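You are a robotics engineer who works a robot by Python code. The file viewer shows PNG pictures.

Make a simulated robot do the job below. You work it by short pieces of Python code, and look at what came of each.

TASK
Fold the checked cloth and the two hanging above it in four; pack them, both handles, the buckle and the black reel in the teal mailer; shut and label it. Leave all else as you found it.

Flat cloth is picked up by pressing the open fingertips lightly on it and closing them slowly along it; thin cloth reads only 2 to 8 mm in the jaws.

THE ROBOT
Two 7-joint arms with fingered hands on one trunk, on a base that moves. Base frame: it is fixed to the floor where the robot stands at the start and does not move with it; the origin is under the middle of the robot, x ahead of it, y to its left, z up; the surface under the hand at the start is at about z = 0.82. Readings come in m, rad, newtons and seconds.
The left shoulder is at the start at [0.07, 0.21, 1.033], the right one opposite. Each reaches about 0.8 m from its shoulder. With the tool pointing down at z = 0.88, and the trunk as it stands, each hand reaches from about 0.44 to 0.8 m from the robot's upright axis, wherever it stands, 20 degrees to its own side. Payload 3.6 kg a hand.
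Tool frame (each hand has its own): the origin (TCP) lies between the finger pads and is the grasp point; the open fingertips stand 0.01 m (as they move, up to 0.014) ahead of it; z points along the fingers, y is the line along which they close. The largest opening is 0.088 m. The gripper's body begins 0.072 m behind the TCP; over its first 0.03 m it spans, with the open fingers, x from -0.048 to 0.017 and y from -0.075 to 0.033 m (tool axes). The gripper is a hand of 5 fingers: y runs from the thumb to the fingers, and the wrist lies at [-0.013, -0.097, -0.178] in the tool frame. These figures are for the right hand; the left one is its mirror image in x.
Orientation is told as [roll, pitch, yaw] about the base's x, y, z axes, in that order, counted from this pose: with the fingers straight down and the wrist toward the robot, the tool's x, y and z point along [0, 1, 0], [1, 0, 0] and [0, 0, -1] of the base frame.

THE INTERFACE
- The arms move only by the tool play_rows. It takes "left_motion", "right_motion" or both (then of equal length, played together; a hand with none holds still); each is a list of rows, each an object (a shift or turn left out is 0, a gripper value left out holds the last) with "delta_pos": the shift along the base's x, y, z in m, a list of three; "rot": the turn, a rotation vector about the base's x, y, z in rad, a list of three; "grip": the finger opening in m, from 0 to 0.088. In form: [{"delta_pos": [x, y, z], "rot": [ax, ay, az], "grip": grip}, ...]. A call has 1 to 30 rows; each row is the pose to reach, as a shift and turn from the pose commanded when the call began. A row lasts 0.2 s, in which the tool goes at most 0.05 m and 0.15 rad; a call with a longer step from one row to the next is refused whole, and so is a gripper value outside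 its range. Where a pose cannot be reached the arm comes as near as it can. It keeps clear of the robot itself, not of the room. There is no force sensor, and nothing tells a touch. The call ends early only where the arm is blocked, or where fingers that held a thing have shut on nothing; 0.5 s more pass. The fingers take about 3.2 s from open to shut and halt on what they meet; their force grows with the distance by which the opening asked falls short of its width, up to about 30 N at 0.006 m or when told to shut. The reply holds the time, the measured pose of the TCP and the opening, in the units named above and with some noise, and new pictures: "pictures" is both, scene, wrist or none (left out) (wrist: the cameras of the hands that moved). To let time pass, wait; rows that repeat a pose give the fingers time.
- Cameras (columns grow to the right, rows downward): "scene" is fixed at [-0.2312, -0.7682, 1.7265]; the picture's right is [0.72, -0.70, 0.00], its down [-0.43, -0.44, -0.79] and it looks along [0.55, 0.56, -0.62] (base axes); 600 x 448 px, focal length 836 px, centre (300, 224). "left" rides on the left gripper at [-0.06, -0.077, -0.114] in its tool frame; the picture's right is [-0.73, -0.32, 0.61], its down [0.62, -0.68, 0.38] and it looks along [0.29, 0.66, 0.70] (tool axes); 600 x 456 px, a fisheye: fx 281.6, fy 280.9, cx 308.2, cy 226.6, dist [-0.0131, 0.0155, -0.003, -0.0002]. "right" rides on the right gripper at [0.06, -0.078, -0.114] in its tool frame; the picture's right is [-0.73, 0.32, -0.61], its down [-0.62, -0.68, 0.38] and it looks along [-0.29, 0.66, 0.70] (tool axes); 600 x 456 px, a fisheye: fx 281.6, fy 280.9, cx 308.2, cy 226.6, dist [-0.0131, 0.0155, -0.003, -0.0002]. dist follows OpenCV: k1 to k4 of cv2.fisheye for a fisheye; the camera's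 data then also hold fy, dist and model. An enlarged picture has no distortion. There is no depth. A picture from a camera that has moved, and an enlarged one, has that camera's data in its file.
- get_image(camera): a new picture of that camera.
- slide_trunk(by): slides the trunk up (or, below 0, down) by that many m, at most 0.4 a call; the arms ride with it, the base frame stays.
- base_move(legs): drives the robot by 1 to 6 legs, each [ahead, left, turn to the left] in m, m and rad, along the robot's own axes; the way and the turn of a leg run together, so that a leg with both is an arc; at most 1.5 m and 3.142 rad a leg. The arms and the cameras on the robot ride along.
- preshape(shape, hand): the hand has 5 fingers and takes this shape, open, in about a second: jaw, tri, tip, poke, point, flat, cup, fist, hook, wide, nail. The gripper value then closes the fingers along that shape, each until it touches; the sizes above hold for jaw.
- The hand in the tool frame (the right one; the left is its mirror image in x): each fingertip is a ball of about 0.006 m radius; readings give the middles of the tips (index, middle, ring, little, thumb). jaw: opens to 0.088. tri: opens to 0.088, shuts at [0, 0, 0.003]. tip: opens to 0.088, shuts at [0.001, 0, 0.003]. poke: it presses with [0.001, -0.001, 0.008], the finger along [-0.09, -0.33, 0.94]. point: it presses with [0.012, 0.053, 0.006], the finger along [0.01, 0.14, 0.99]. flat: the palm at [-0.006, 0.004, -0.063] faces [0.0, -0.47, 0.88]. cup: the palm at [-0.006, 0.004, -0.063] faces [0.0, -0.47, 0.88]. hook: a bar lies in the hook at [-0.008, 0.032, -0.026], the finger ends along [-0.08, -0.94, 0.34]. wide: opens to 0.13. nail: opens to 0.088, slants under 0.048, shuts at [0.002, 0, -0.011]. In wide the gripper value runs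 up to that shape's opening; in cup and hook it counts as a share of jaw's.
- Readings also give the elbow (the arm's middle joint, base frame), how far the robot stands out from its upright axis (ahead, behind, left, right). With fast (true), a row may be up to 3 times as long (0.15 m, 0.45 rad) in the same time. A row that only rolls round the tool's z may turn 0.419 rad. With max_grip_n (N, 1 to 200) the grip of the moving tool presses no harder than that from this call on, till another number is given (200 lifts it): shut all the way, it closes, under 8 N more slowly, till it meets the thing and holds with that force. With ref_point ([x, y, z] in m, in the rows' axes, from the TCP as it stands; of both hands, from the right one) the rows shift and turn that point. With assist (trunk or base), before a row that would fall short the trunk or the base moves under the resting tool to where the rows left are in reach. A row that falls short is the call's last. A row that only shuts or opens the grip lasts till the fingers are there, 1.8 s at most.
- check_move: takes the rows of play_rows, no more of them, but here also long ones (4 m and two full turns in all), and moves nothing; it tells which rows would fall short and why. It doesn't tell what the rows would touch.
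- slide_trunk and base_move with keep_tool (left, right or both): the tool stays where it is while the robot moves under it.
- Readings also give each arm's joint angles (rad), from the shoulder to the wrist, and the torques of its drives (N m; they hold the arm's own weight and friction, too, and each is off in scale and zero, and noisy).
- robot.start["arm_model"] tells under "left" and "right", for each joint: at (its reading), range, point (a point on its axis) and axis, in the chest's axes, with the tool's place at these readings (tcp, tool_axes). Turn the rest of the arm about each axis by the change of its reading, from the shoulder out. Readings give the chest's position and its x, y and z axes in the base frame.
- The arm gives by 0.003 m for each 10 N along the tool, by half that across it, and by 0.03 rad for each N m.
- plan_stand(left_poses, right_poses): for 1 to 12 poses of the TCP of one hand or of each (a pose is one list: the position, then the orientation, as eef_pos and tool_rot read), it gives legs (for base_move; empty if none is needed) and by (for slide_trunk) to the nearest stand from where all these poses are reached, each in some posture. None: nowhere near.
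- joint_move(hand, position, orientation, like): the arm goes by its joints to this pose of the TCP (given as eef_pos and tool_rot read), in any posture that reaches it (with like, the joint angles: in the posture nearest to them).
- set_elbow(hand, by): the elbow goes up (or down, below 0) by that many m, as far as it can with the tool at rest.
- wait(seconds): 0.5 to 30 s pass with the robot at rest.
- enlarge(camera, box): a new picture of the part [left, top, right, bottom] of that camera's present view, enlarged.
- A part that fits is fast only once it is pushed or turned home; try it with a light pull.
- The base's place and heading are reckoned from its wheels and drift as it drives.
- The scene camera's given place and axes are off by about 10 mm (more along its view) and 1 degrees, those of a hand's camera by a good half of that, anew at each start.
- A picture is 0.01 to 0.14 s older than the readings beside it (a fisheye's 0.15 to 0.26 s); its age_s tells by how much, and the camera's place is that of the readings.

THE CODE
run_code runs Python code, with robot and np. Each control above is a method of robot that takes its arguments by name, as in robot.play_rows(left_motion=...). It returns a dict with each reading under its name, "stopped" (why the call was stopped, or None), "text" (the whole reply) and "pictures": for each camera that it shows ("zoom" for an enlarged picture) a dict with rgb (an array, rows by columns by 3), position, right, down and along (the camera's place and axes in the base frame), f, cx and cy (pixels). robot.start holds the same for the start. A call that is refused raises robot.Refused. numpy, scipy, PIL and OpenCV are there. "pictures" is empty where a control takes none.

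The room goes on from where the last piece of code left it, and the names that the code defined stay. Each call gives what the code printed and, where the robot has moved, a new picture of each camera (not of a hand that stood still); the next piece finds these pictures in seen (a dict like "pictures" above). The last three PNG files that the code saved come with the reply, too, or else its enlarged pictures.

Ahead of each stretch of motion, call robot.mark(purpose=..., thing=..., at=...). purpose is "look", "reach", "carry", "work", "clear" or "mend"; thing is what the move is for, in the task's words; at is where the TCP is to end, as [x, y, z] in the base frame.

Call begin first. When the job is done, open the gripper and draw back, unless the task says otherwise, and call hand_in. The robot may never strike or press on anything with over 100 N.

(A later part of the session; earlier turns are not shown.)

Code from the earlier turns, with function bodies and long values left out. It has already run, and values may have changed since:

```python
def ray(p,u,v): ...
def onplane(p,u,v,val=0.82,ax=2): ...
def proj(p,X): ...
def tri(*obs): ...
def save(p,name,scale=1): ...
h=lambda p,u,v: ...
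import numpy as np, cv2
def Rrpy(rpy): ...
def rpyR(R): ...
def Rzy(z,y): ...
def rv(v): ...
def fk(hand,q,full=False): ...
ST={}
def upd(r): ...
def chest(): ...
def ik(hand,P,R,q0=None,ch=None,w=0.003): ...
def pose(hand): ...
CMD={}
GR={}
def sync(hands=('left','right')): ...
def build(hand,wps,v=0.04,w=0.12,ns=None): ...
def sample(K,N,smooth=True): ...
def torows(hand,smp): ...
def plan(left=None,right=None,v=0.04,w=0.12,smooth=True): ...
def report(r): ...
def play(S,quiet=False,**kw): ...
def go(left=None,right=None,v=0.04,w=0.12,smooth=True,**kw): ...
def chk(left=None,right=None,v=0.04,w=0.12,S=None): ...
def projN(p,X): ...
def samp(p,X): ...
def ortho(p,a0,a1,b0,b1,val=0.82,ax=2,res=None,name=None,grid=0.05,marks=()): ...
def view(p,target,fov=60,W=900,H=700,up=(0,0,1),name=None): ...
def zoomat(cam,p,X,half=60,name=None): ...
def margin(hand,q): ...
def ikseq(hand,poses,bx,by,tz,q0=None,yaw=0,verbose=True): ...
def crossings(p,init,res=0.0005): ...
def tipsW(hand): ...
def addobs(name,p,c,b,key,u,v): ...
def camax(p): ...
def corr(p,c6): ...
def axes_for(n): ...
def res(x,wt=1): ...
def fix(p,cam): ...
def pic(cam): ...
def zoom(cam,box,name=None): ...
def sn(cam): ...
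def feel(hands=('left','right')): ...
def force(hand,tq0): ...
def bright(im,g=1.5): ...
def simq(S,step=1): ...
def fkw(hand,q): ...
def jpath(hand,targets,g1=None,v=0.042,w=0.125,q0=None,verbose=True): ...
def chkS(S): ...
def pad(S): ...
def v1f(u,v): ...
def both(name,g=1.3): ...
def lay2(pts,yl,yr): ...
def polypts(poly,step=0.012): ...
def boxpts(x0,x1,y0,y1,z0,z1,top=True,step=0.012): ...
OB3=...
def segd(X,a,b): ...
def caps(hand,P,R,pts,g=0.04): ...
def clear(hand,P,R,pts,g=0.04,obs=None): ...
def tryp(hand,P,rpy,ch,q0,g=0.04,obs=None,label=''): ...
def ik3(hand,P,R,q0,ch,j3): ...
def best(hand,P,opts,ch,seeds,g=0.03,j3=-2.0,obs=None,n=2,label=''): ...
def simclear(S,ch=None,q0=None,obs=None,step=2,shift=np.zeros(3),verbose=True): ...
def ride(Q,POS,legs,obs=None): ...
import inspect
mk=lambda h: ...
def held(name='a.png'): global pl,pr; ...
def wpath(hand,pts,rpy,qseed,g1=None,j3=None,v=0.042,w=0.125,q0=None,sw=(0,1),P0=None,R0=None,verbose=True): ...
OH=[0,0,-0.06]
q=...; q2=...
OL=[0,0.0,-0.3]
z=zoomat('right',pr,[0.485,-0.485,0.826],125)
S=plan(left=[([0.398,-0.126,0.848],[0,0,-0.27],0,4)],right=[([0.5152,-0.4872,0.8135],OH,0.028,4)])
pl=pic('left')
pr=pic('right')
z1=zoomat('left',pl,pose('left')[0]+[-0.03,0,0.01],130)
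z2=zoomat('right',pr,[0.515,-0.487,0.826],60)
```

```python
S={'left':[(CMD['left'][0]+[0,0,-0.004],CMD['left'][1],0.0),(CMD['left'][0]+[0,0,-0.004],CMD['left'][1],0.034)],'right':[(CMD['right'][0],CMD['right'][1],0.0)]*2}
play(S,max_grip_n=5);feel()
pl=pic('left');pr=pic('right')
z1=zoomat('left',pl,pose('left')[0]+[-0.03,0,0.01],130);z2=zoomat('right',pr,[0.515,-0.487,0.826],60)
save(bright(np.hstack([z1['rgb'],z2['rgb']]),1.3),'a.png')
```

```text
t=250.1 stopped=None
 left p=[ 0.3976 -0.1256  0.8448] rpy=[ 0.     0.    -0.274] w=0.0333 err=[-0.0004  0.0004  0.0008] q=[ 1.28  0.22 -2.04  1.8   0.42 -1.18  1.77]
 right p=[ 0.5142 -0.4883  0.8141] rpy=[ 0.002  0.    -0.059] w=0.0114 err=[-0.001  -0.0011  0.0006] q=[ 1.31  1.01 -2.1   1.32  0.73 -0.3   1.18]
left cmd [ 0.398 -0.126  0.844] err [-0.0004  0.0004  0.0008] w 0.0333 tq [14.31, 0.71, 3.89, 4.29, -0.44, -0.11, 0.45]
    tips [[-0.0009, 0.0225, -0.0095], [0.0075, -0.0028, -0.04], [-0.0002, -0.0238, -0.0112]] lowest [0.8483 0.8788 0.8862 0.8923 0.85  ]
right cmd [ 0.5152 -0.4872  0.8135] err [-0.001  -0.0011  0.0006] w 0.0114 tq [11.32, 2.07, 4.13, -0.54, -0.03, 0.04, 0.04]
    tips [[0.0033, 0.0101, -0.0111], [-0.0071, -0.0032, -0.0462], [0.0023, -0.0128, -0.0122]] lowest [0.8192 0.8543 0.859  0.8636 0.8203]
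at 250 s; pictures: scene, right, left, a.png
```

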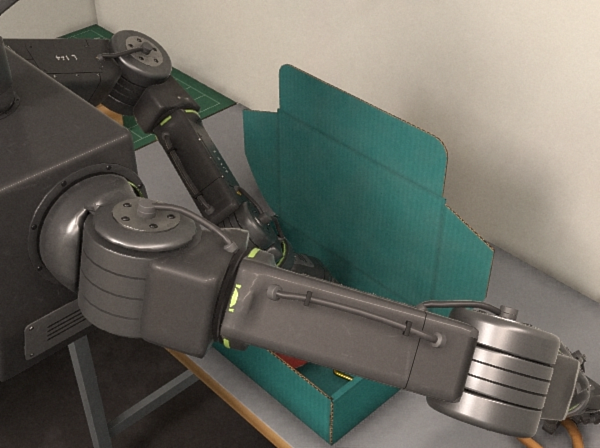

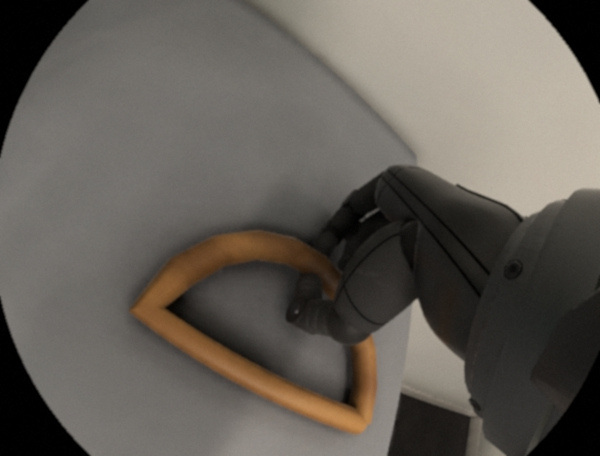

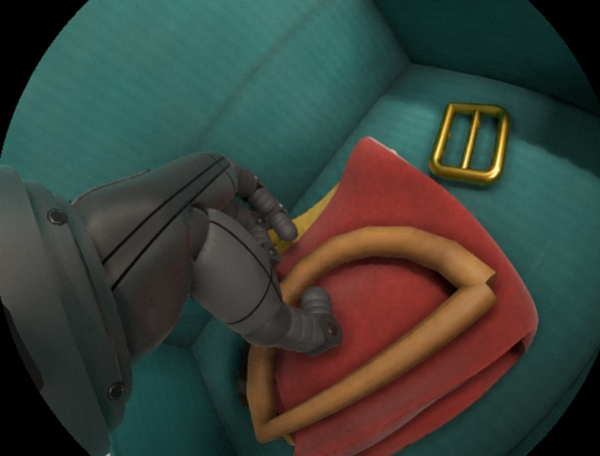

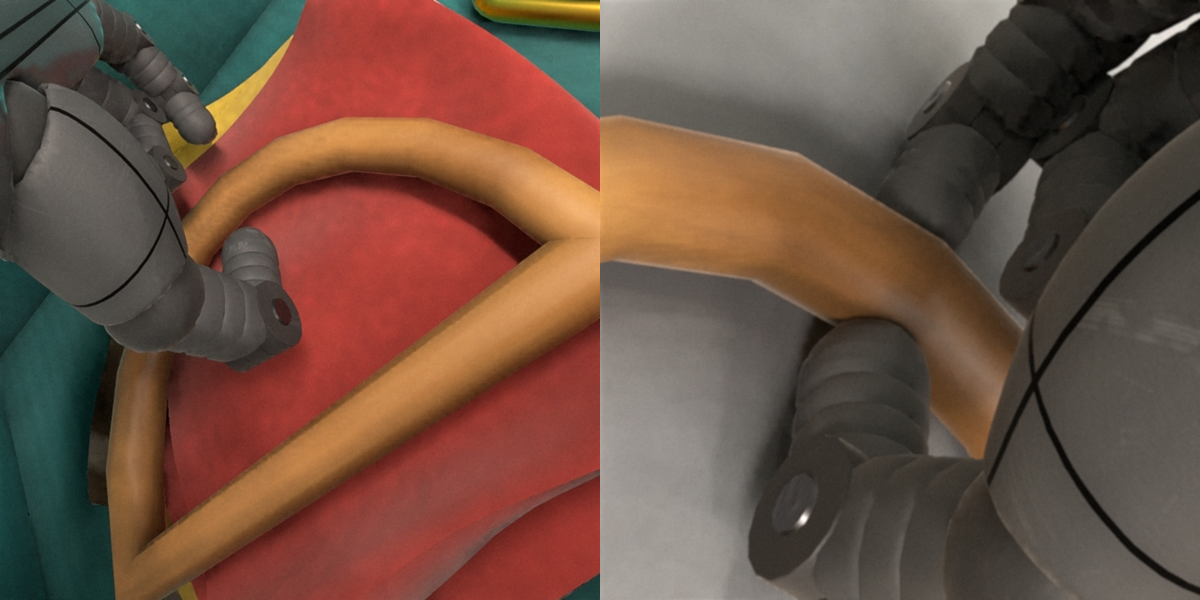

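```python
ch=chest();ql=np.array(ST['left_joint angles'])
for yaw in (0,0.3,0.6):
  for z in (0.93,0.845):
    q,e=ik3('left',np.array([0.338,0.408,z]),Rrpy([0,0,yaw]),np.array([1.5,1.4,-2.05,1.9,0.6,-0.7,1.3]),ch,-2.05);print(yaw,z,e.round(4),q.round(2))
S=plan(left=[([0.396,-0.124,0.875],[0,0,-0.27],0.034,1),([0.388,-0.10,0.94],[0,-0.03,-0.27],0.04,2),([0.37,0.02,0.965],[0,-0.03,-0.1],0.048,3),([0.345,0.2,0.96],[0,0,0.2],0.06,5),([0.335,0.36,0.935],[0,0,0.45],0.07,5),([0.335,0.39,0.92],[0,0,0.5],0.07,5)],
       right=[([0.515,-0.487,0.838],OH,0,3),([0.50,-0.483,0.89],OH,0,3),([0.435,-0.44,0.945],[0,0,-0.03],0,3),([0.40,-0.33,0.955],[0,0,0.1],0,3),([0.395,-0.2,0.945],[0,0,0.15],0,4),([0.40,-0.14,0.915],[0,0,0.15],0,3),([0.403,-0.135,0.875],[0,0,0.15],0,2)])
Q=simclear(S);chkS(S)
q=np.array(ST['right_joint angles']);q2=np.array(ST['left_joint angles'])
for (P,R,g),(P2,R2,g2) in zip(S['right'],S['left']):
    q,e,a=ik('right',P,R,q);q2,e,a=ik('left',P2,R2,q2);print(P.round(3),q.round(2),'|',P2.round(3),q2.round(2))
```

```text
0 0.93 0.0 [ 1.53  1.85 -2.05  1.97  1.13 -0.47  0.36]
0 0.845 0.0 [ 1.2   1.62 -2.05  1.79  0.42 -0.19  1.14]
0.3 0.93 0.0 [ 1.52  1.83 -2.05  2.06  0.71 -0.63  1.01]
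0.3 0.845 0.0 [ 1.2   1.61 -2.05  1.87  0.2  -0.46  1.6 ]
0.6 0.93 0.0 [ 1.5   1.78 -2.05  2.11  0.55 -0.87  1.43]
0.6 0.845 0.0 [ 1.21  1.56 -2.05  1.93  0.24 -0.73  1.84]
left maxerr 0.009 minmargin 0.04 q [ 1.57  1.78 -2.15  2.14  0.5  -0.82  1.39] el [0.   0.44 1.24] {'lid': (0.018, 'fing2', 0), 'box': (0.019, 'fing2', 0)}
right maxerr 0.000 minmargin 0.16 q [ 1.32  0.55 -2.02  2.04  0.39 -1.2   1.74] el [ 0.3  -0.43  1.18] {'lid': (0.023, 'palm', 20), 'box': (0.03, 'thumb', 12)}
21 rows; every row is in reach
[ 0.515 -0.487  0.819] [ 1.32  1.01 -2.12  1.33  0.75 -0.3   1.16] | [ 0.396 -0.124  0.875] [ 1.33  0.24 -2.01  1.87  0.48 -1.23  1.76]
[ 0.515 -0.487  0.828] [ 1.35  1.02 -2.13  1.35  0.77 -0.31  1.15] | [ 0.393 -0.116  0.912] [ 1.4   0.29 -1.98  1.99  0.53 -1.28  1.76]
[ 0.515 -0.487  0.838] [ 1.39  1.04 -2.15  1.39  0.8  -0.33  1.12] | [ 0.388 -0.1    0.94 ] [ 1.46  0.35 -1.96  2.09  0.55 -1.32  1.76]
[ 0.513 -0.486  0.852] [ 1.44  1.07 -2.16  1.44  0.82 -0.36  1.09] | [ 0.382 -0.069  0.953] [ 1.49  0.44 -1.96  2.19  0.55 -1.37  1.79]
[ 0.507 -0.485  0.871] [ 1.49  1.12 -2.17  1.51  0.84 -0.4   1.06] | [ 0.376 -0.024  0.962] [ 1.53  0.58 -2.    2.3   0.54 -1.37  1.82]
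[ 0.5   -0.483  0.89 ] [ 1.55  1.17 -2.17  1.59  0.86 -0.45  1.03] | [0.37  0.02  0.965] [ 1.55  0.73 -2.04  2.39  0.5  -1.37  1.82]
[ 0.483 -0.475  0.911] [ 1.6   1.25 -2.16  1.71  0.85 -0.53  1.01] | [0.364 0.058 0.965] [ 1.57  0.86 -2.08  2.44  0.47 -1.35  1.81]
[ 0.457 -0.46   0.932] [ 1.65  1.34 -2.15  1.88  0.81 -0.62  1.02] | [0.359 0.095 0.964] [ 1.58  0.99 -2.11  2.47  0.46 -1.32  1.78]
[ 0.435 -0.44   0.945] [ 1.67  1.4  -2.14  2.01  0.76 -0.71  1.06] | [0.353 0.131 0.963] [ 1.59  1.13 -2.13  2.47  0.46 -1.27  1.72]
[ 0.42 -0.41  0.95] [ 1.67  1.4  -2.13  2.12  0.7  -0.76  1.11] | [0.349 0.166 0.962] [ 1.59  1.27 -2.14  2.47  0.46 -1.22  1.66]
[ 0.407 -0.369  0.954] [ 1.65  1.35 -2.12  2.22  0.63 -0.84  1.21] | [0.345 0.2   0.96 ] [ 1.59  1.4  -2.14  2.47  0.45 -1.18  1.6 ]
[ 0.4   -0.33   0.955] [ 1.62  1.27 -2.11  2.28  0.57 -0.91  1.31] | [0.342 0.237 0.957] [ 1.59  1.53 -2.14  2.46  0.44 -1.12  1.54]
[ 0.398 -0.295  0.954] [ 1.59  1.16 -2.08  2.3   0.54 -0.99  1.41] | [0.339 0.276 0.952] [ 1.59  1.65 -2.13  2.4   0.46 -1.04  1.45]
[ 0.396 -0.26   0.952] [ 1.56  1.04 -2.06  2.31  0.52 -1.07  1.5 ] | [0.337 0.313 0.946] [ 1.59  1.72 -2.13  2.34  0.48 -0.96  1.39]
[ 0.395 -0.228  0.949] [ 1.53  0.93 -2.03  2.3   0.51 -1.13  1.57] | [0.336 0.342 0.94 ] [ 1.58  1.77 -2.12  2.27  0.5  -0.91  1.36]
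[ 0.395 -0.2    0.945] [ 1.5   0.83 -2.01  2.28  0.51 -1.18  1.62] | [0.335 0.36  0.935] [ 1.58  1.78 -2.13  2.23  0.51 -0.89  1.38]
[ 0.396 -0.175  0.938] [ 1.47  0.73 -2.    2.24  0.5  -1.22  1.66] | [0.335 0.37  0.931] [ 1.58  1.78 -2.13  2.2   0.51 -0.87  1.37]
[ 0.398 -0.152  0.928] [ 1.44  0.65 -1.99  2.19  0.49 -1.25  1.7 ] | [0.335 0.378 0.928] [ 1.57  1.79 -2.13  2.18  0.51 -0.85  1.36]
[ 0.4   -0.14   0.915] [ 1.4   0.6  -1.99  2.14  0.47 -1.25  1.72] | [0.335 0.384 0.925] [ 1.57  1.78 -2.14  2.16  0.51 -0.83  1.37]
[ 0.402 -0.136  0.898] [ 1.37  0.57 -2.    2.1   0.44 -1.23  1.73] | [0.335 0.388 0.922] [ 1.57  1.78 -2.15  2.14  0.51 -0.82  1.37]
[ 0.403 -0.135  0.875] [ 1.32  0.55 -2.02  2.04  0.39 -1.2   1.74] | [0.335 0.39  0.92 ] [ 1.57  1.78 -2.15  2.14  0.5  -0.82  1.39]
at 250 s; pictures: scene
```

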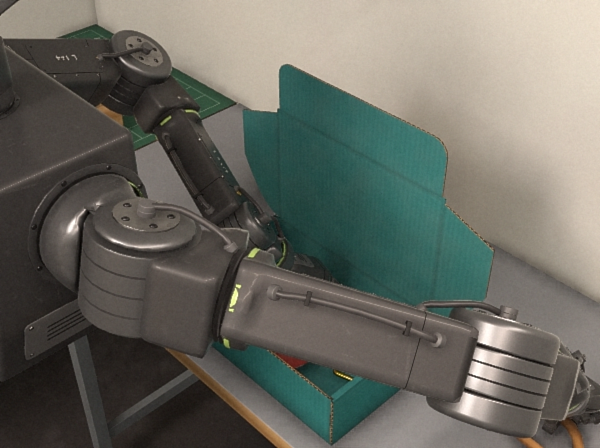

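```python
S=plan(left=[([0.396,-0.124,0.875],[0,0,-0.27],0.034,2),([0.392,-0.10,0.935],[0,-0.03,-0.3],0.036,3),([0.398,0.0,0.955],[0,-0.05,-0.3],0.04,3),([0.402,0.06,0.955],[0,-0.05,-0.25],0.04,2)],
       right=[([0.515,-0.487,0.838],OH,0,3),([0.513,-0.485,0.89],OH,0,4),([0.51,-0.478,0.935],[0,0,-0.03],0,3)])
Q=simclear(S);POS={h:S[h][-1] for h in S};ride(Q,POS,[[-0.12,0,0]])
if chkS(S):
    robot.mark(purpose='carry',thing='handle',at=[0.51,-0.478,0.935])
    play(S);feel();pr=pic('right')
```

```text
left maxerr 0.000 minmargin 0.14 q [ 1.59  0.91 -2.1   2.31  0.45 -1.06  1.57] el [0.25 0.36 1.25] {'lid': (0.009, 'fing2', 9), 'box': (0.018, 'fing2', 0)}
right maxerr 0.000 minmargin 0.36 q [ 1.69  1.19 -2.2   1.64  1.04 -0.52  0.85] el [ 0.17 -0.56  1.26] {'lid': (0.034, 'cam', 8)}
ride left [0.282 0.06  0.955] {'lid': (0.009, 'fing2', array([0., 0., 0.])), 'box': (0.045, 'fing', array([0., 0., 0.]))}
ride right [ 0.39  -0.478  0.935] {'lid': (0.034, 'cam', array([0., 0., 0.]))}
10 rows; every row is in reach
t=253.4 stopped=None
 left p=[0.4019 0.0597 0.9557] rpy=[ 0.    -0.054 -0.246] w=0.0395 err=[-0.0001 -0.0003  0.0007] q=[ 1.59  0.92 -2.11  2.32  0.44 -1.06  1.58]
 right p=[ 0.5092 -0.4781  0.9358] rpy=[ 0.002  0.    -0.033] w=0.0099 err=[-0.0008 -0.0001  0.0008] q=[ 1.61  1.22 -2.09  1.65  1.02 -0.56  0.83]
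left cmd [0.402 0.06  0.955] err [-0.0001 -0.0003  0.0007] w 0.0395 tq [12.15, 1.74, 3.79, 4.33, -0.46, -0.08, 0.44]
    tips [[-0.0007, 0.0263, -0.0098], [0.0075, -0.0028, -0.04], [-0.001, -0.0259, -0.0102]] lowest [0.9609 0.9895 0.9959 1.0011 0.9585]
right cmd [ 0.51  -0.478  0.935] err [-0.0008 -0.0001  0.0008] w 0.0099 tq [10.02, 0.05, 6.21, 0.18, -0.23, 0.23, 0.15]
    tips [[0.0034, 0.0092, -0.0113], [-0.008, -0.0019, -0.0479], [0.0018, -0.013, -0.0112]] lowest [0.9411 0.9777 0.984  0.9877 0.941 ]
at 253 s; pictures: scene, right, left
```

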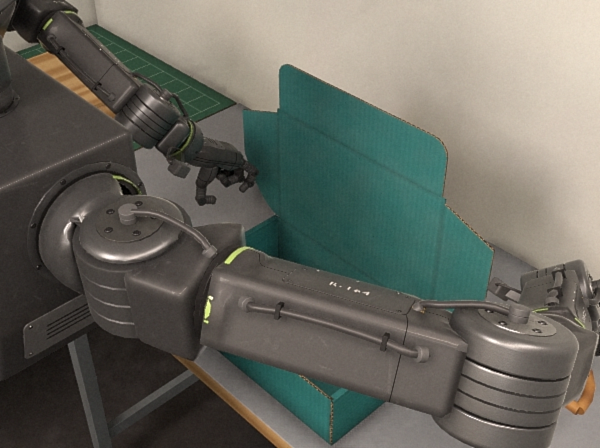

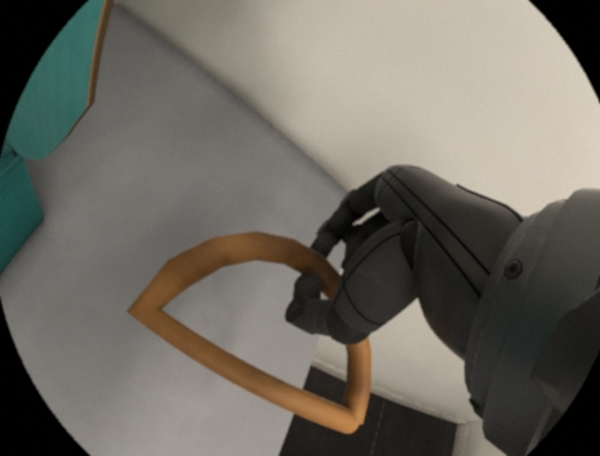

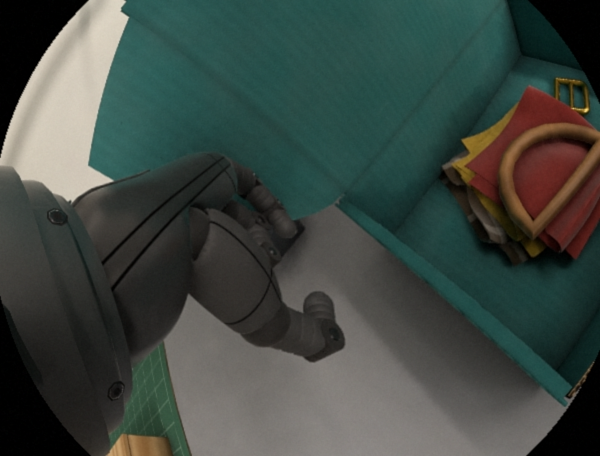

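```python
plA=pic('left');prA=pic('right')
ortho(plA,0.25,0.49,-0.32,0.04,0.85,2,name='a.png',grid=0.02)
robot.mark(purpose='carry',thing='handle',at=[0.39,-0.478,0.935])
r=robot.base_move(legs=[[-0.12,0,0]]);upd(r);sync();GR['right']=0;GR['left']=0.04;print(chest()[0]);feel()
S=plan(left=[([0.30,0.16,0.955],[0,-0.03,-0.05],0.04,4),([0.325,0.30,0.945],[0,0,0.25],0.04,6),([0.333,0.385,0.92],[0,0,0.4],0.04,5)],
       right=[([0.392,-0.40,0.953],[0,0,0.02],0,3),([0.395,-0.30,0.955],[0,0,0.1],0,3),([0.397,-0.2,0.945],[0,0,0.12],0,3),([0.402,-0.145,0.915],[0,0,0.12],0,3),([0.405,-0.138,0.875],[0,0,0.12],0,3)])
Q=simclear(S);chkS(S)
q=np.array(ST['right_joint angles']);q2=np.array(ST['left_joint angles'])
for (P,R,g),(P2,R2,g2) in zip(S['right'],S['left']):
    q,e,a=ik('right',P,R,q);q2,e,a=ik('left',P2,R2,q2);print(P.round(3),q.round(2),'|',P2.round(3),q2.round(2))
```

```text
[-0.1539 -0.0733  1.2586]
left cmd [0.2784 0.0612 0.9568] err [0. 0. 0.] w 0.0395 tq [11.11, 1.48, 4.04, 3.93, -0.44, -0.01, 0.44]
    tips [[-0.0007, 0.0263, -0.0098], [0.0075, -0.0028, -0.04], [-0.001, -0.0259, -0.0102]] lowest [0.9621 0.9906 0.997  1.0022 0.9595]
right cmd [ 0.3845 -0.4778  0.9369] err [0. 0. 0.] w 0.0099 tq [10.06, -1.19, 5.94, 0.14, -0.12, 0.36, 0.04]
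    tips [[0.0034, 0.0092, -0.0113], [-0.008, -0.0019, -0.0479], [0.0018, -0.013, -0.0112]] lowest [0.9422 0.9788 0.985  0.9888 0.9421]
left maxerr 0.000 minmargin 0.21 q [ 1.66  1.39 -2.21  1.78  0.72 -0.71  1.32] el [-0.    0.43  1.25] {}
right maxerr 0.000 minmargin 0.44 q [ 1.36  0.44 -1.95  1.57  0.62 -0.92  1.48] el [ 0.19 -0.39  1.19] {'lid': (0.023, 'palm', 13), 'box': (0.03, 'fing2', 14)}
15 rows; every row is in reach
[ 0.388 -0.454  0.944] [ 1.62  1.19 -2.07  1.69  0.99 -0.6   0.87] | [0.284 0.086 0.957] [ 1.61  0.98 -2.12  2.3   0.45 -1.04  1.56]
[ 0.39  -0.428  0.95 ] [ 1.62  1.16 -2.06  1.73  0.96 -0.64  0.93] | [0.29  0.111 0.956] [ 1.62  1.05 -2.14  2.29  0.47 -1.01  1.53]
[ 0.392 -0.4    0.953] [ 1.62  1.12 -2.04  1.76  0.91 -0.68  1.  ] | [0.295 0.136 0.956] [ 1.64  1.1  -2.15  2.27  0.49 -0.98  1.51]
[ 0.393 -0.369  0.954] [ 1.61  1.07 -2.03  1.8   0.87 -0.72  1.06] | [0.3   0.16  0.955] [ 1.65  1.16 -2.16  2.24  0.52 -0.96  1.48]
[ 0.394 -0.334  0.955] [ 1.59  1.   -2.01  1.82  0.84 -0.76  1.13] | [0.305 0.184 0.954] [ 1.67  1.21 -2.16  2.21  0.54 -0.94  1.46]
[ 0.395 -0.3    0.955] [ 1.58  0.93 -1.99  1.84  0.81 -0.81  1.19] | [0.31  0.209 0.953] [ 1.68  1.25 -2.17  2.18  0.57 -0.91  1.43]
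[ 0.396 -0.265  0.954] [ 1.56  0.85 -1.97  1.84  0.78 -0.86  1.26] | [0.314 0.233 0.951] [ 1.69  1.29 -2.17  2.14  0.6  -0.89  1.4 ]
[ 0.396 -0.229  0.95 ] [ 1.54  0.75 -1.96  1.82  0.76 -0.91  1.33] | [0.319 0.257 0.95 ] [ 1.69  1.32 -2.18  2.09  0.62 -0.87  1.37]
[ 0.397 -0.2    0.945] [ 1.52  0.68 -1.94  1.8   0.74 -0.94  1.37] | [0.322 0.279 0.947] [ 1.7   1.35 -2.18  2.05  0.65 -0.85  1.36]
[ 0.398 -0.176  0.938] [ 1.49  0.6  -1.93  1.76  0.73 -0.96  1.41] | [0.325 0.3   0.945] [ 1.7   1.36 -2.18  2.    0.67 -0.84  1.35]
[ 0.4   -0.156  0.927] [ 1.47  0.54 -1.93  1.72  0.71 -0.97  1.44] | [0.327 0.319 0.942] [ 1.7   1.38 -2.18  1.96  0.69 -0.82  1.32]
[ 0.402 -0.145  0.915] [ 1.44  0.5  -1.93  1.67  0.69 -0.97  1.46] | [0.329 0.337 0.937] [ 1.7   1.39 -2.19  1.91  0.7  -0.79  1.31]
[ 0.403 -0.141  0.903] [ 1.41  0.48 -1.94  1.64  0.67 -0.96  1.47] | [0.331 0.354 0.932] [ 1.69  1.39 -2.19  1.87  0.71 -0.76  1.31]
[ 0.404 -0.139  0.889] [ 1.39  0.46 -1.94  1.61  0.65 -0.94  1.48] | [0.332 0.37  0.926] [ 1.68  1.39 -2.2   1.82  0.72 -0.73  1.31]
[ 0.405 -0.138  0.875] [ 1.36  0.44 -1.95  1.57  0.62 -0.92  1.48] | [0.333 0.385 0.92 ] [ 1.66  1.39 -2.21  1.78  0.72 -0.71  1.32]
at 255 s; pictures: scene, right, left, a.png
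```

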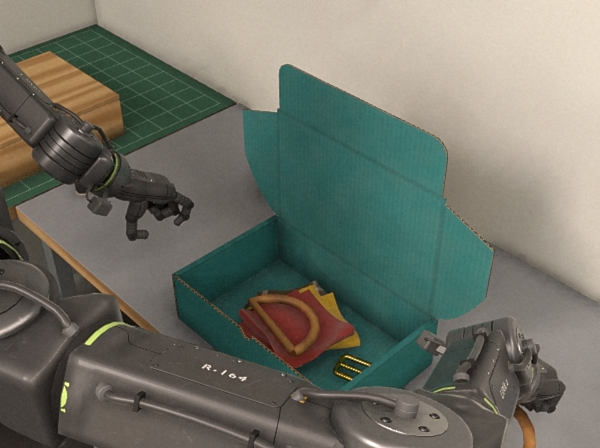

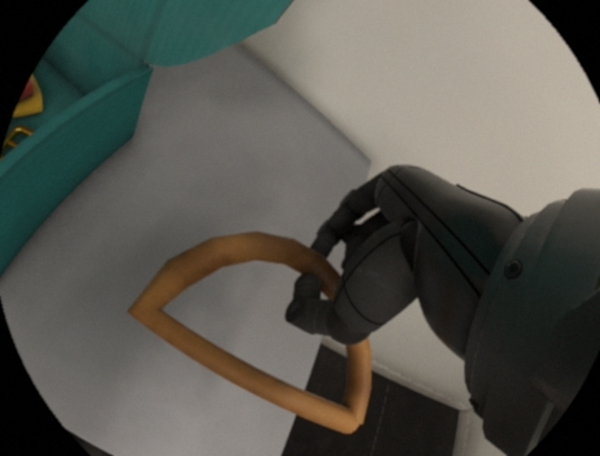

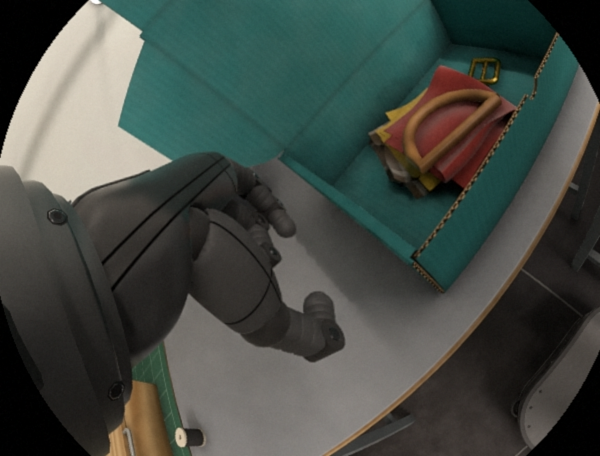

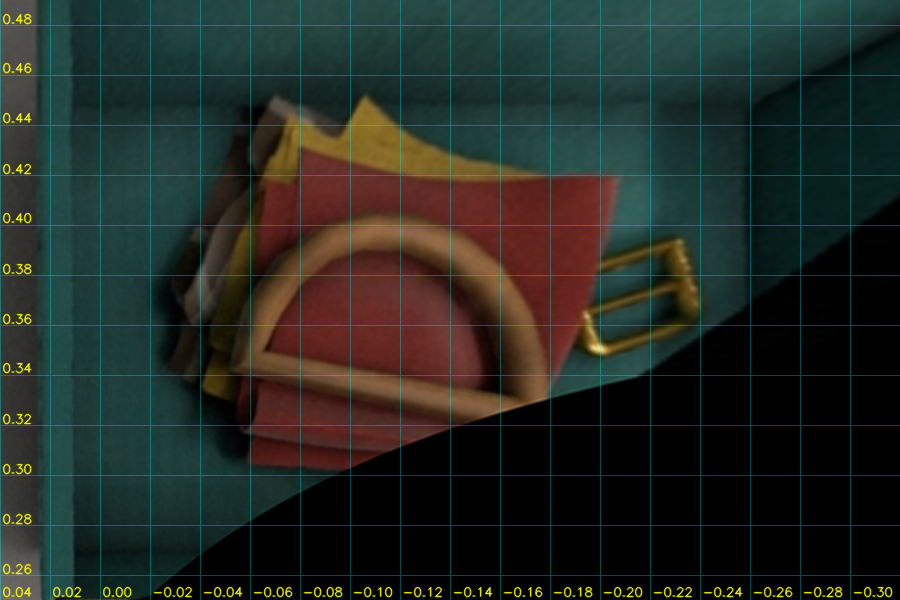

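```python
S=plan(left=[([0.30,0.16,0.955],[0,-0.03,-0.05],0.05,4),([0.325,0.30,0.945],[0,0,0.2],0.07,6),([0.333,0.385,0.92],[0,0,0.3],0.078,5)],
       right=[([0.392,-0.40,0.953],[0,0,0.02],0,3),([0.395,-0.30,0.955],[0,0,0.05],0,3),([0.397,-0.2,0.945],[0,0,0.05],0,3),([0.402,-0.147,0.915],[0,0,0.0],0,3),([0.405,-0.14,0.872],[0,0,0.0],0,3)])
robot.mark(purpose='carry',thing='handle',at=[0.405,-0.14,0.86])
play(S);feel();pl=pic('left');pr=pic('right');ps=pic('scene')
z1=zoomat('left',pl,[0.338,0.408,0.84],70);z2=zoomat('scene',ps,[0.38,-0.13,0.86],80)
save(bright(np.hstack([z1['rgb'],z2['rgb']]),1.3),'a.png')
```

```text
t=259.5 stopped=None
 left p=[0.3348 0.3844 0.9189] rpy=[-0.004  0.002  0.298] w=0.0777 err=[ 0.0018 -0.0006 -0.0011] q=[ 1.63  1.42 -2.16  1.77  0.77 -0.64  1.17]
 right p=[ 0.4073 -0.1404  0.8706] rpy=[-0.002  0.003  0.002] w=0.0097 err=[ 0.0023 -0.0004 -0.0014] q=[ 1.35  0.42 -1.95  1.56  0.62 -1.    1.6 ]
left cmd [0.333 0.385 0.92 ] err [ 0.0018 -0.0006 -0.0011] w 0.0777 tq [8.55, 0.93, 4.28, 2.65, -0.23, 0.2, 0.42]
    tips [[0.0, 0.0439, 0.0021], [0.0075, -0.0028, -0.04], [-0.0006, -0.0457, 0.0026]] lowest [0.9107 0.9529 0.9594 0.9647 0.9104]
right cmd [ 0.405 -0.14   0.872] err [ 0.0023 -0.0004 -0.0014] w 0.0097 tq [15.15, 0.34, 6.12, 1.03, -0.45, -0.09, 0.14]
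    tips [[0.0034, 0.0092, -0.0113], [-0.008, -0.0019, -0.0479], [0.0038, -0.0133, -0.0117]] lowest [0.8759 0.9125 0.9189 0.9218 0.8763]
Traceback (most recent call last):
  File "code126", line 6, in <module>
    save(bright(np.hstack([z1['rgb'],z2['rgb']]),1.3),'a.png')
                ~~~~~~~~~^^^^^^^^^^^^^^^^^^^^^^^
ValueError: all the input array dimensions except for the concatenation axis must match exactly, but along dimension 0, the array at index 0 has size 600 and the array at index 1 has size 448
at 259 s; pictures: scene, right, left, 468_zoom.png, 469_zoom.png
```

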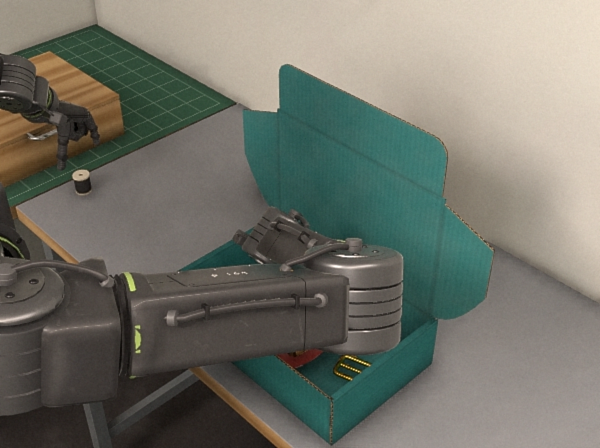

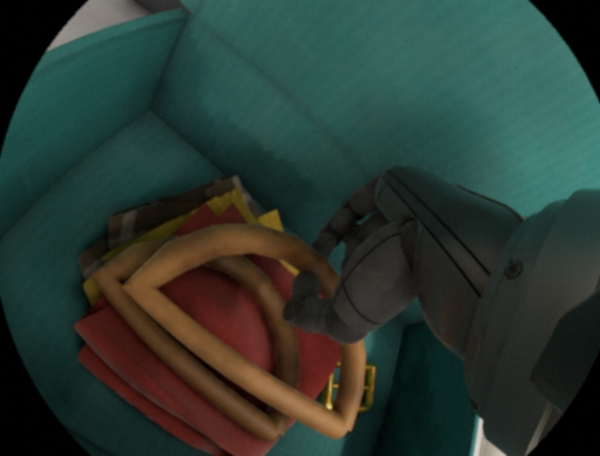

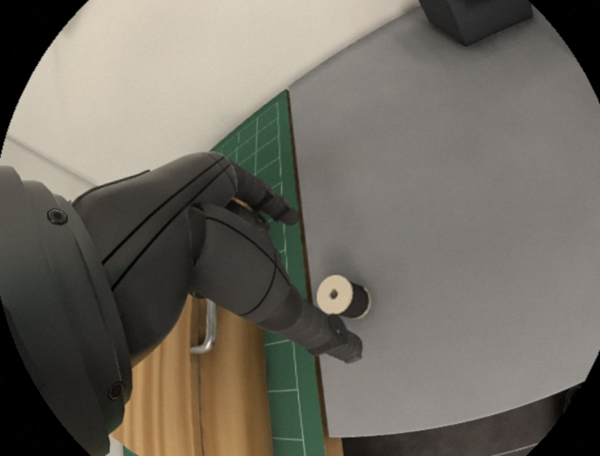

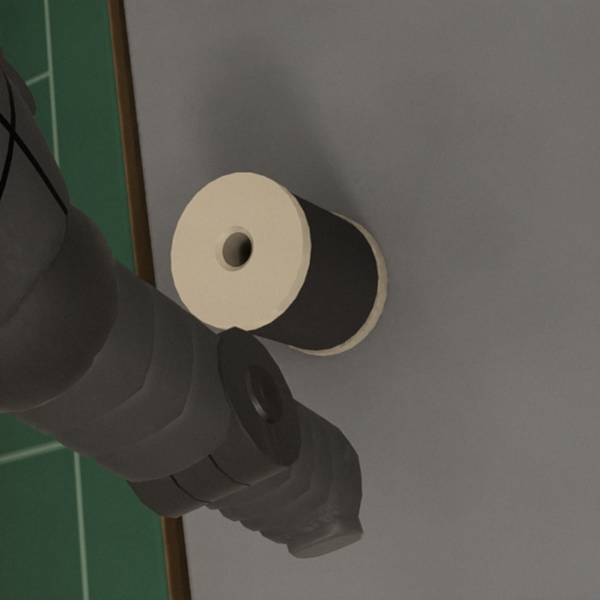

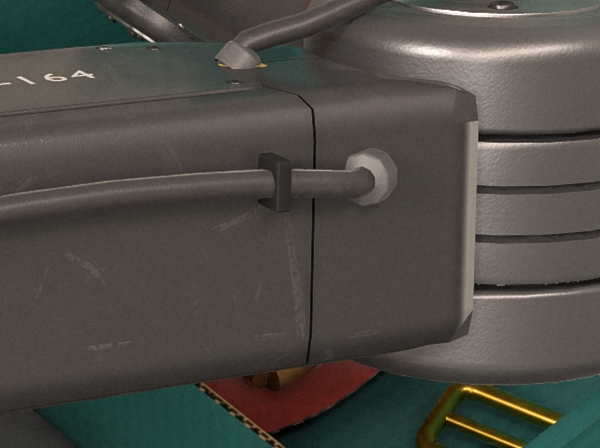

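```python
sync();GR['right']=0;GR['left']=0.078
zs=zoom('scene',[60,160,110,200],'a.png')
for h in (0.855,0.858,0.86,0.863): print(h,onplane(z1,237,248,h,2).round(4))
ortho(z1,0.30,0.38,0.37,0.45,0.8205,2,name='b.png',grid=0.01)
z3=zoomat('right',pr,[0.375,-0.135,0.865],150);ortho(z3,0.30,0.44,-0.22,-0.04,0.852,2,name='c.png',grid=0.02)
```

```text
0.855 [0.3411 0.4092 0.855 ]
0.858 [0.3399 0.4075 0.858 ]
0.86 [0.3392 0.4063 0.86  ]
0.863 [0.338  0.4046 0.863 ]
at 259 s; pictures: a.png, b.png, c.png
```

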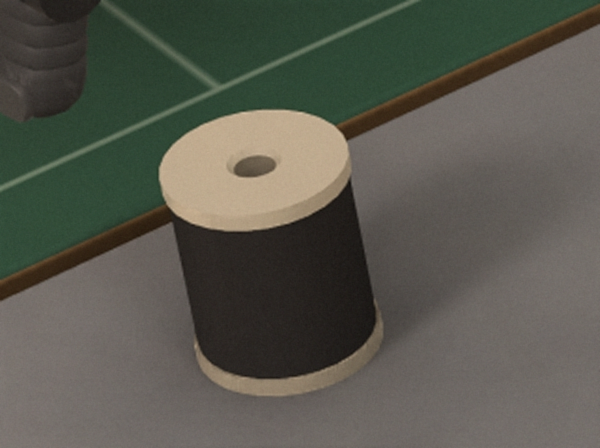

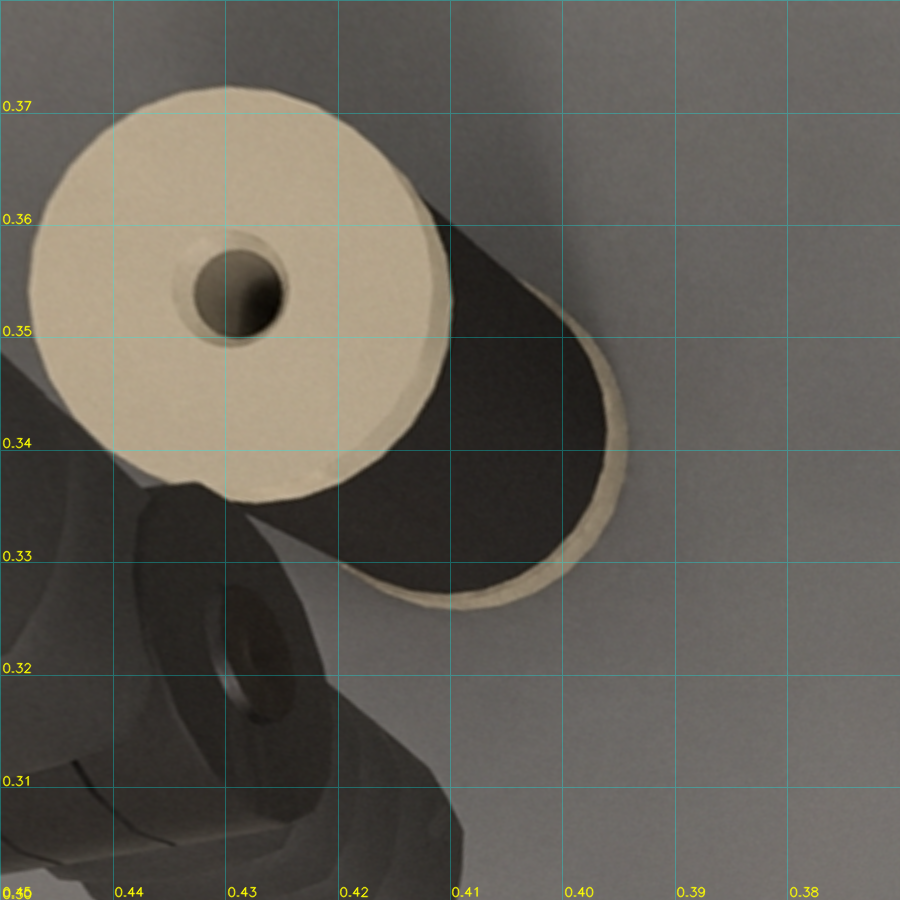

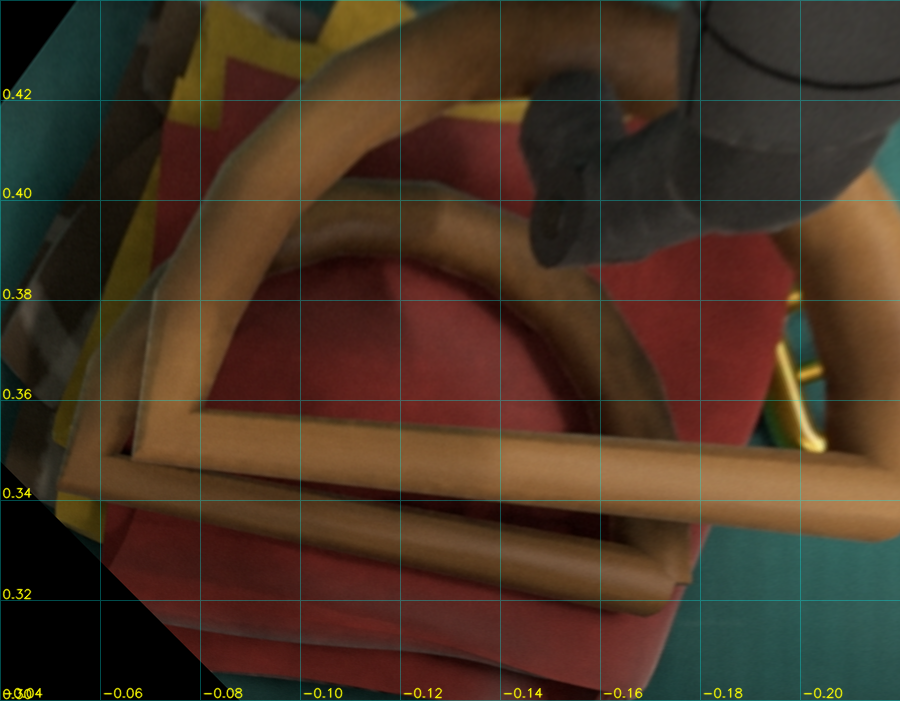

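```python
ch=chest()
def line(a,b,n=20): return np.linspace(a,b,n)
th=np.linspace(-1.57,1.57,30)
H1=np.vstack([np.c_[0.342+0.06*np.cos(th),-0.135+0.064*np.sin(th),np.full(30,0.872)],line([0.335,-0.07,0.872],[0.33,-0.2,0.872])])
gx,gy=np.meshgrid(np.linspace(0.30,0.43,14),np.linspace(-0.19,-0.05,15));PILE=np.c_[gx.ravel(),gy.ravel(),np.full(gx.size,0.85)]
obs={'lid':OB3['lid'],'box':OB3['box'],'h':H1,'pile':PILE}
res=[]
for P in ([0.315,-0.235,0.85],[0.325,-0.24,0.85],[0.425,-0.245,0.85],[0.31,-0.025,0.85],[0.43,-0.025,0.85]):
  for yaw in (-1.5,-1.2,-0.9,-0.6,-0.3,0,0.3):
    for ty in (-0.3,0,0.2,0.35):
      for tx in (-0.25,0,0.25):
        R=rv(np.array([0,0,yaw]))@Rrpy([tx,ty,0])
        q,e=ik3('left',np.array(P),R,np.array([1.3,0.2,-2.0,1.5,0.5,-0.9,1.6+yaw]),ch,-2.0)
        if e>0.003: continue
        pts=fk('left',q,True)[2]@ch[1].T+ch[0];cl=clear('left',P,R,pts,0.036,obs);mc=min([v[0] for v in cl.values()]+[0.05])
        res.append((mc,P,yaw,tx,ty,q.round(2),round(margin('left',q),2),cl))
res.sort(key=lambda t:-t[0])
for t in res[:14]: print(t)
```

```text
(0.02, [0.325, -0.24, 0.85], -0.6, -0.25, 0.35, array([ 1.31, -0.18, -2.  ,  0.94,  1.58, -0.75,  0.7 ]), np.float64(0.23), {'box': (0.02, 'thumb2'), 'h': (0.022, 'palm'), 'pile': (0.025, 'fing')})
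(0.016, [0.315, -0.235, 0.85], -0.9, -0.25, 0.35, array([ 1.3 , -0.19, -2.  ,  0.88,  1.77, -0.78,  0.25]), np.float64(0.21), {'box': (0.019, 'thumb2'), 'h': (0.021, 'thumb'), 'pile': (0.016, 'thumb')})
(0.015, [0.325, -0.24, 0.85], -0.9, 0, 0.2, array([ 1.32, -0.16, -2.  ,  1.08,  1.25, -0.73,  0.58]), np.float64(0.24), {'box': (0.015, 'thumb2'), 'h': (0.018, 'thumb'), 'pile': (0.019, 'thumb')})
(0.014, [0.315, -0.235, 0.85], -0.9, -0.25, 0.2, array([ 1.31, -0.09, -2.  ,  1.07,  1.59, -0.6 ,  0.39]), np.float64(0.32), {'box': (0.014, 'thumb2'), 'h': (0.022, 'thumb'), 'pile': (0.014, 'thumb')})
(0.014, [0.325, -0.24, 0.85], -0.9, -0.25, 0, array([ 1.29, -0.01, -2.  ,  1.18,  1.33, -0.4 ,  0.56]), np.float64(0.4), {'box': (0.018, 'thumb2'), 'h': (0.015, 'thumb'), 'pile': (0.014, 'thumb')})
(0.014, [0.325, -0.24, 0.85], -0.9, -0.25, 0.2, array([ 1.3 , -0.12, -2.  ,  0.99,  1.67, -0.61,  0.31]), np.float64(0.28), {'box': (0.019, 'fing2'), 'h': (0.014, 'thumb'), 'pile': (0.019, 'thumb')})
(0.014, [0.325, -0.24, 0.85], -0.9, -0.25, 0.35, array([ 1.29, -0.24, -2.  ,  0.77,  1.83, -0.8 ,  0.17]), np.float64(0.16), {'box': (0.017, 'fing2'), 'h': (0.014, 'thumb'), 'pile': (0.021, 'thumb')})
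(0.014, [0.325, -0.24, 0.85], -0.6, 0, 0.35, array([ 1.31, -0.27, -2.  ,  0.9 ,  1.36, -0.91,  0.75]), np.float64(0.13), {'box': (0.014, 'thumb2'), 'h': (0.026, 'thumb'), 'pile': (0.026, 'thumb')})
(0.013, [0.325, -0.24, 0.85], -0.6, -0.25, 0.2, array([ 1.31, -0.09, -2.  ,  1.13,  1.27, -0.63,  0.95]), np.float64(0.31), {'box': (0.013, 'thumb2'), 'h': (0.02, 'palm'), 'pile': (0.024, 'thumb')})
(0.012, [0.315, -0.235, 0.85], -1.2, -0.25, 0.35, array([ 1.27, -0.28, -2.  ,  0.67,  1.98, -0.9 , -0.25]), np.float64(0.12), {'box': (0.015, 'palm'), 'h': (0.012, 'thumb'), 'pile': (0.013, 'thumb')})
(0.011, [0.315, -0.235, 0.85], -1.2, -0.25, 0.2, array([ 1.29, -0.15, -1.99,  0.89,  1.96, -0.7 , -0.22]), np.float64(0.25), {'box': (0.018, 'fing2'), 'h': (0.012, 'thumb'), 'pile': (0.011, 'thumb')})
(0.011, [0.315, -0.235, 0.85], -1.2, 0, 0.2, array([ 1.32, -0.13, -2.  ,  1.09,  1.45, -0.67,  0.14]), np.float64(0.27), {'box': (0.016, 'fing2'), 'h': (0.016, 'thumb'), 'pile': (0.011, 'thumb')})
(0.011, [0.315, -0.235, 0.85], -0.9, 0, 0.35, array([ 1.32, -0.23, -2.  ,  0.96,  1.43, -0.86,  0.44]), np.float64(0.17), {'box': (0.011, 'thumb2'), 'h': (0.024, 'thumb'), 'pile': (0.016, 'thumb')})
(0.011, [0.325, -0.24, 0.85], -1.2, 0.25, 0, array([ 1.28, -0.05, -2.  ,  1.3 ,  0.72, -0.62,  0.64]), np.float64(0.35), {'box': (0.011, 'thumb2'), 'h': (0.013, 'thumb'), 'pile': (0.012, 'thumb')})
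at 259 s; pictures: none, as the robot has not moved
```

```python
z=zoom('scene',[390,150,520,350]);ortho(z,-0.40,-0.24,0.89,1.13,0.467,0,name='a.png',grid=0.02)
z=zoom('scene',[225,50,345,250]);ortho(z,-0.06,0.12,0.89,1.21,0.467,0,name='b.png',grid=0.02)
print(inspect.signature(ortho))
```

```text
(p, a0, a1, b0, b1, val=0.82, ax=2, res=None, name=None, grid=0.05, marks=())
at 259 s; pictures: a.png, b.png
```

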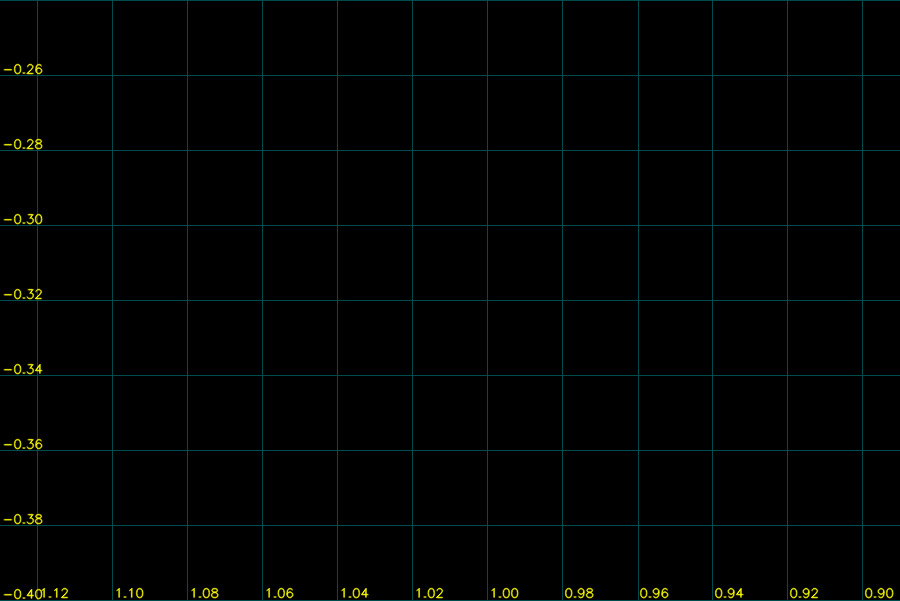

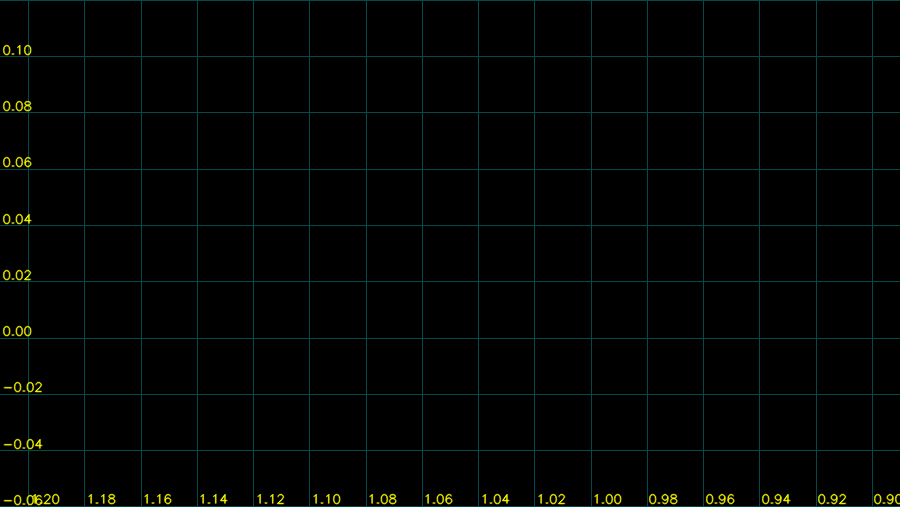

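```python
z=zoom('scene',[390,150,520,350]);ortho(z,0.89,1.13,-0.40,-0.24,0.467,0,name='a.png',grid=0.02)
z=zoom('scene',[225,50,345,250]);ortho(z,0.89,1.21,-0.06,0.12,0.467,0,name='b.png',grid=0.02)
zoom('scene',[415,285,475,345],'c.png')
```

```text
at 259 s; pictures: a.png, b.png, c.png
```

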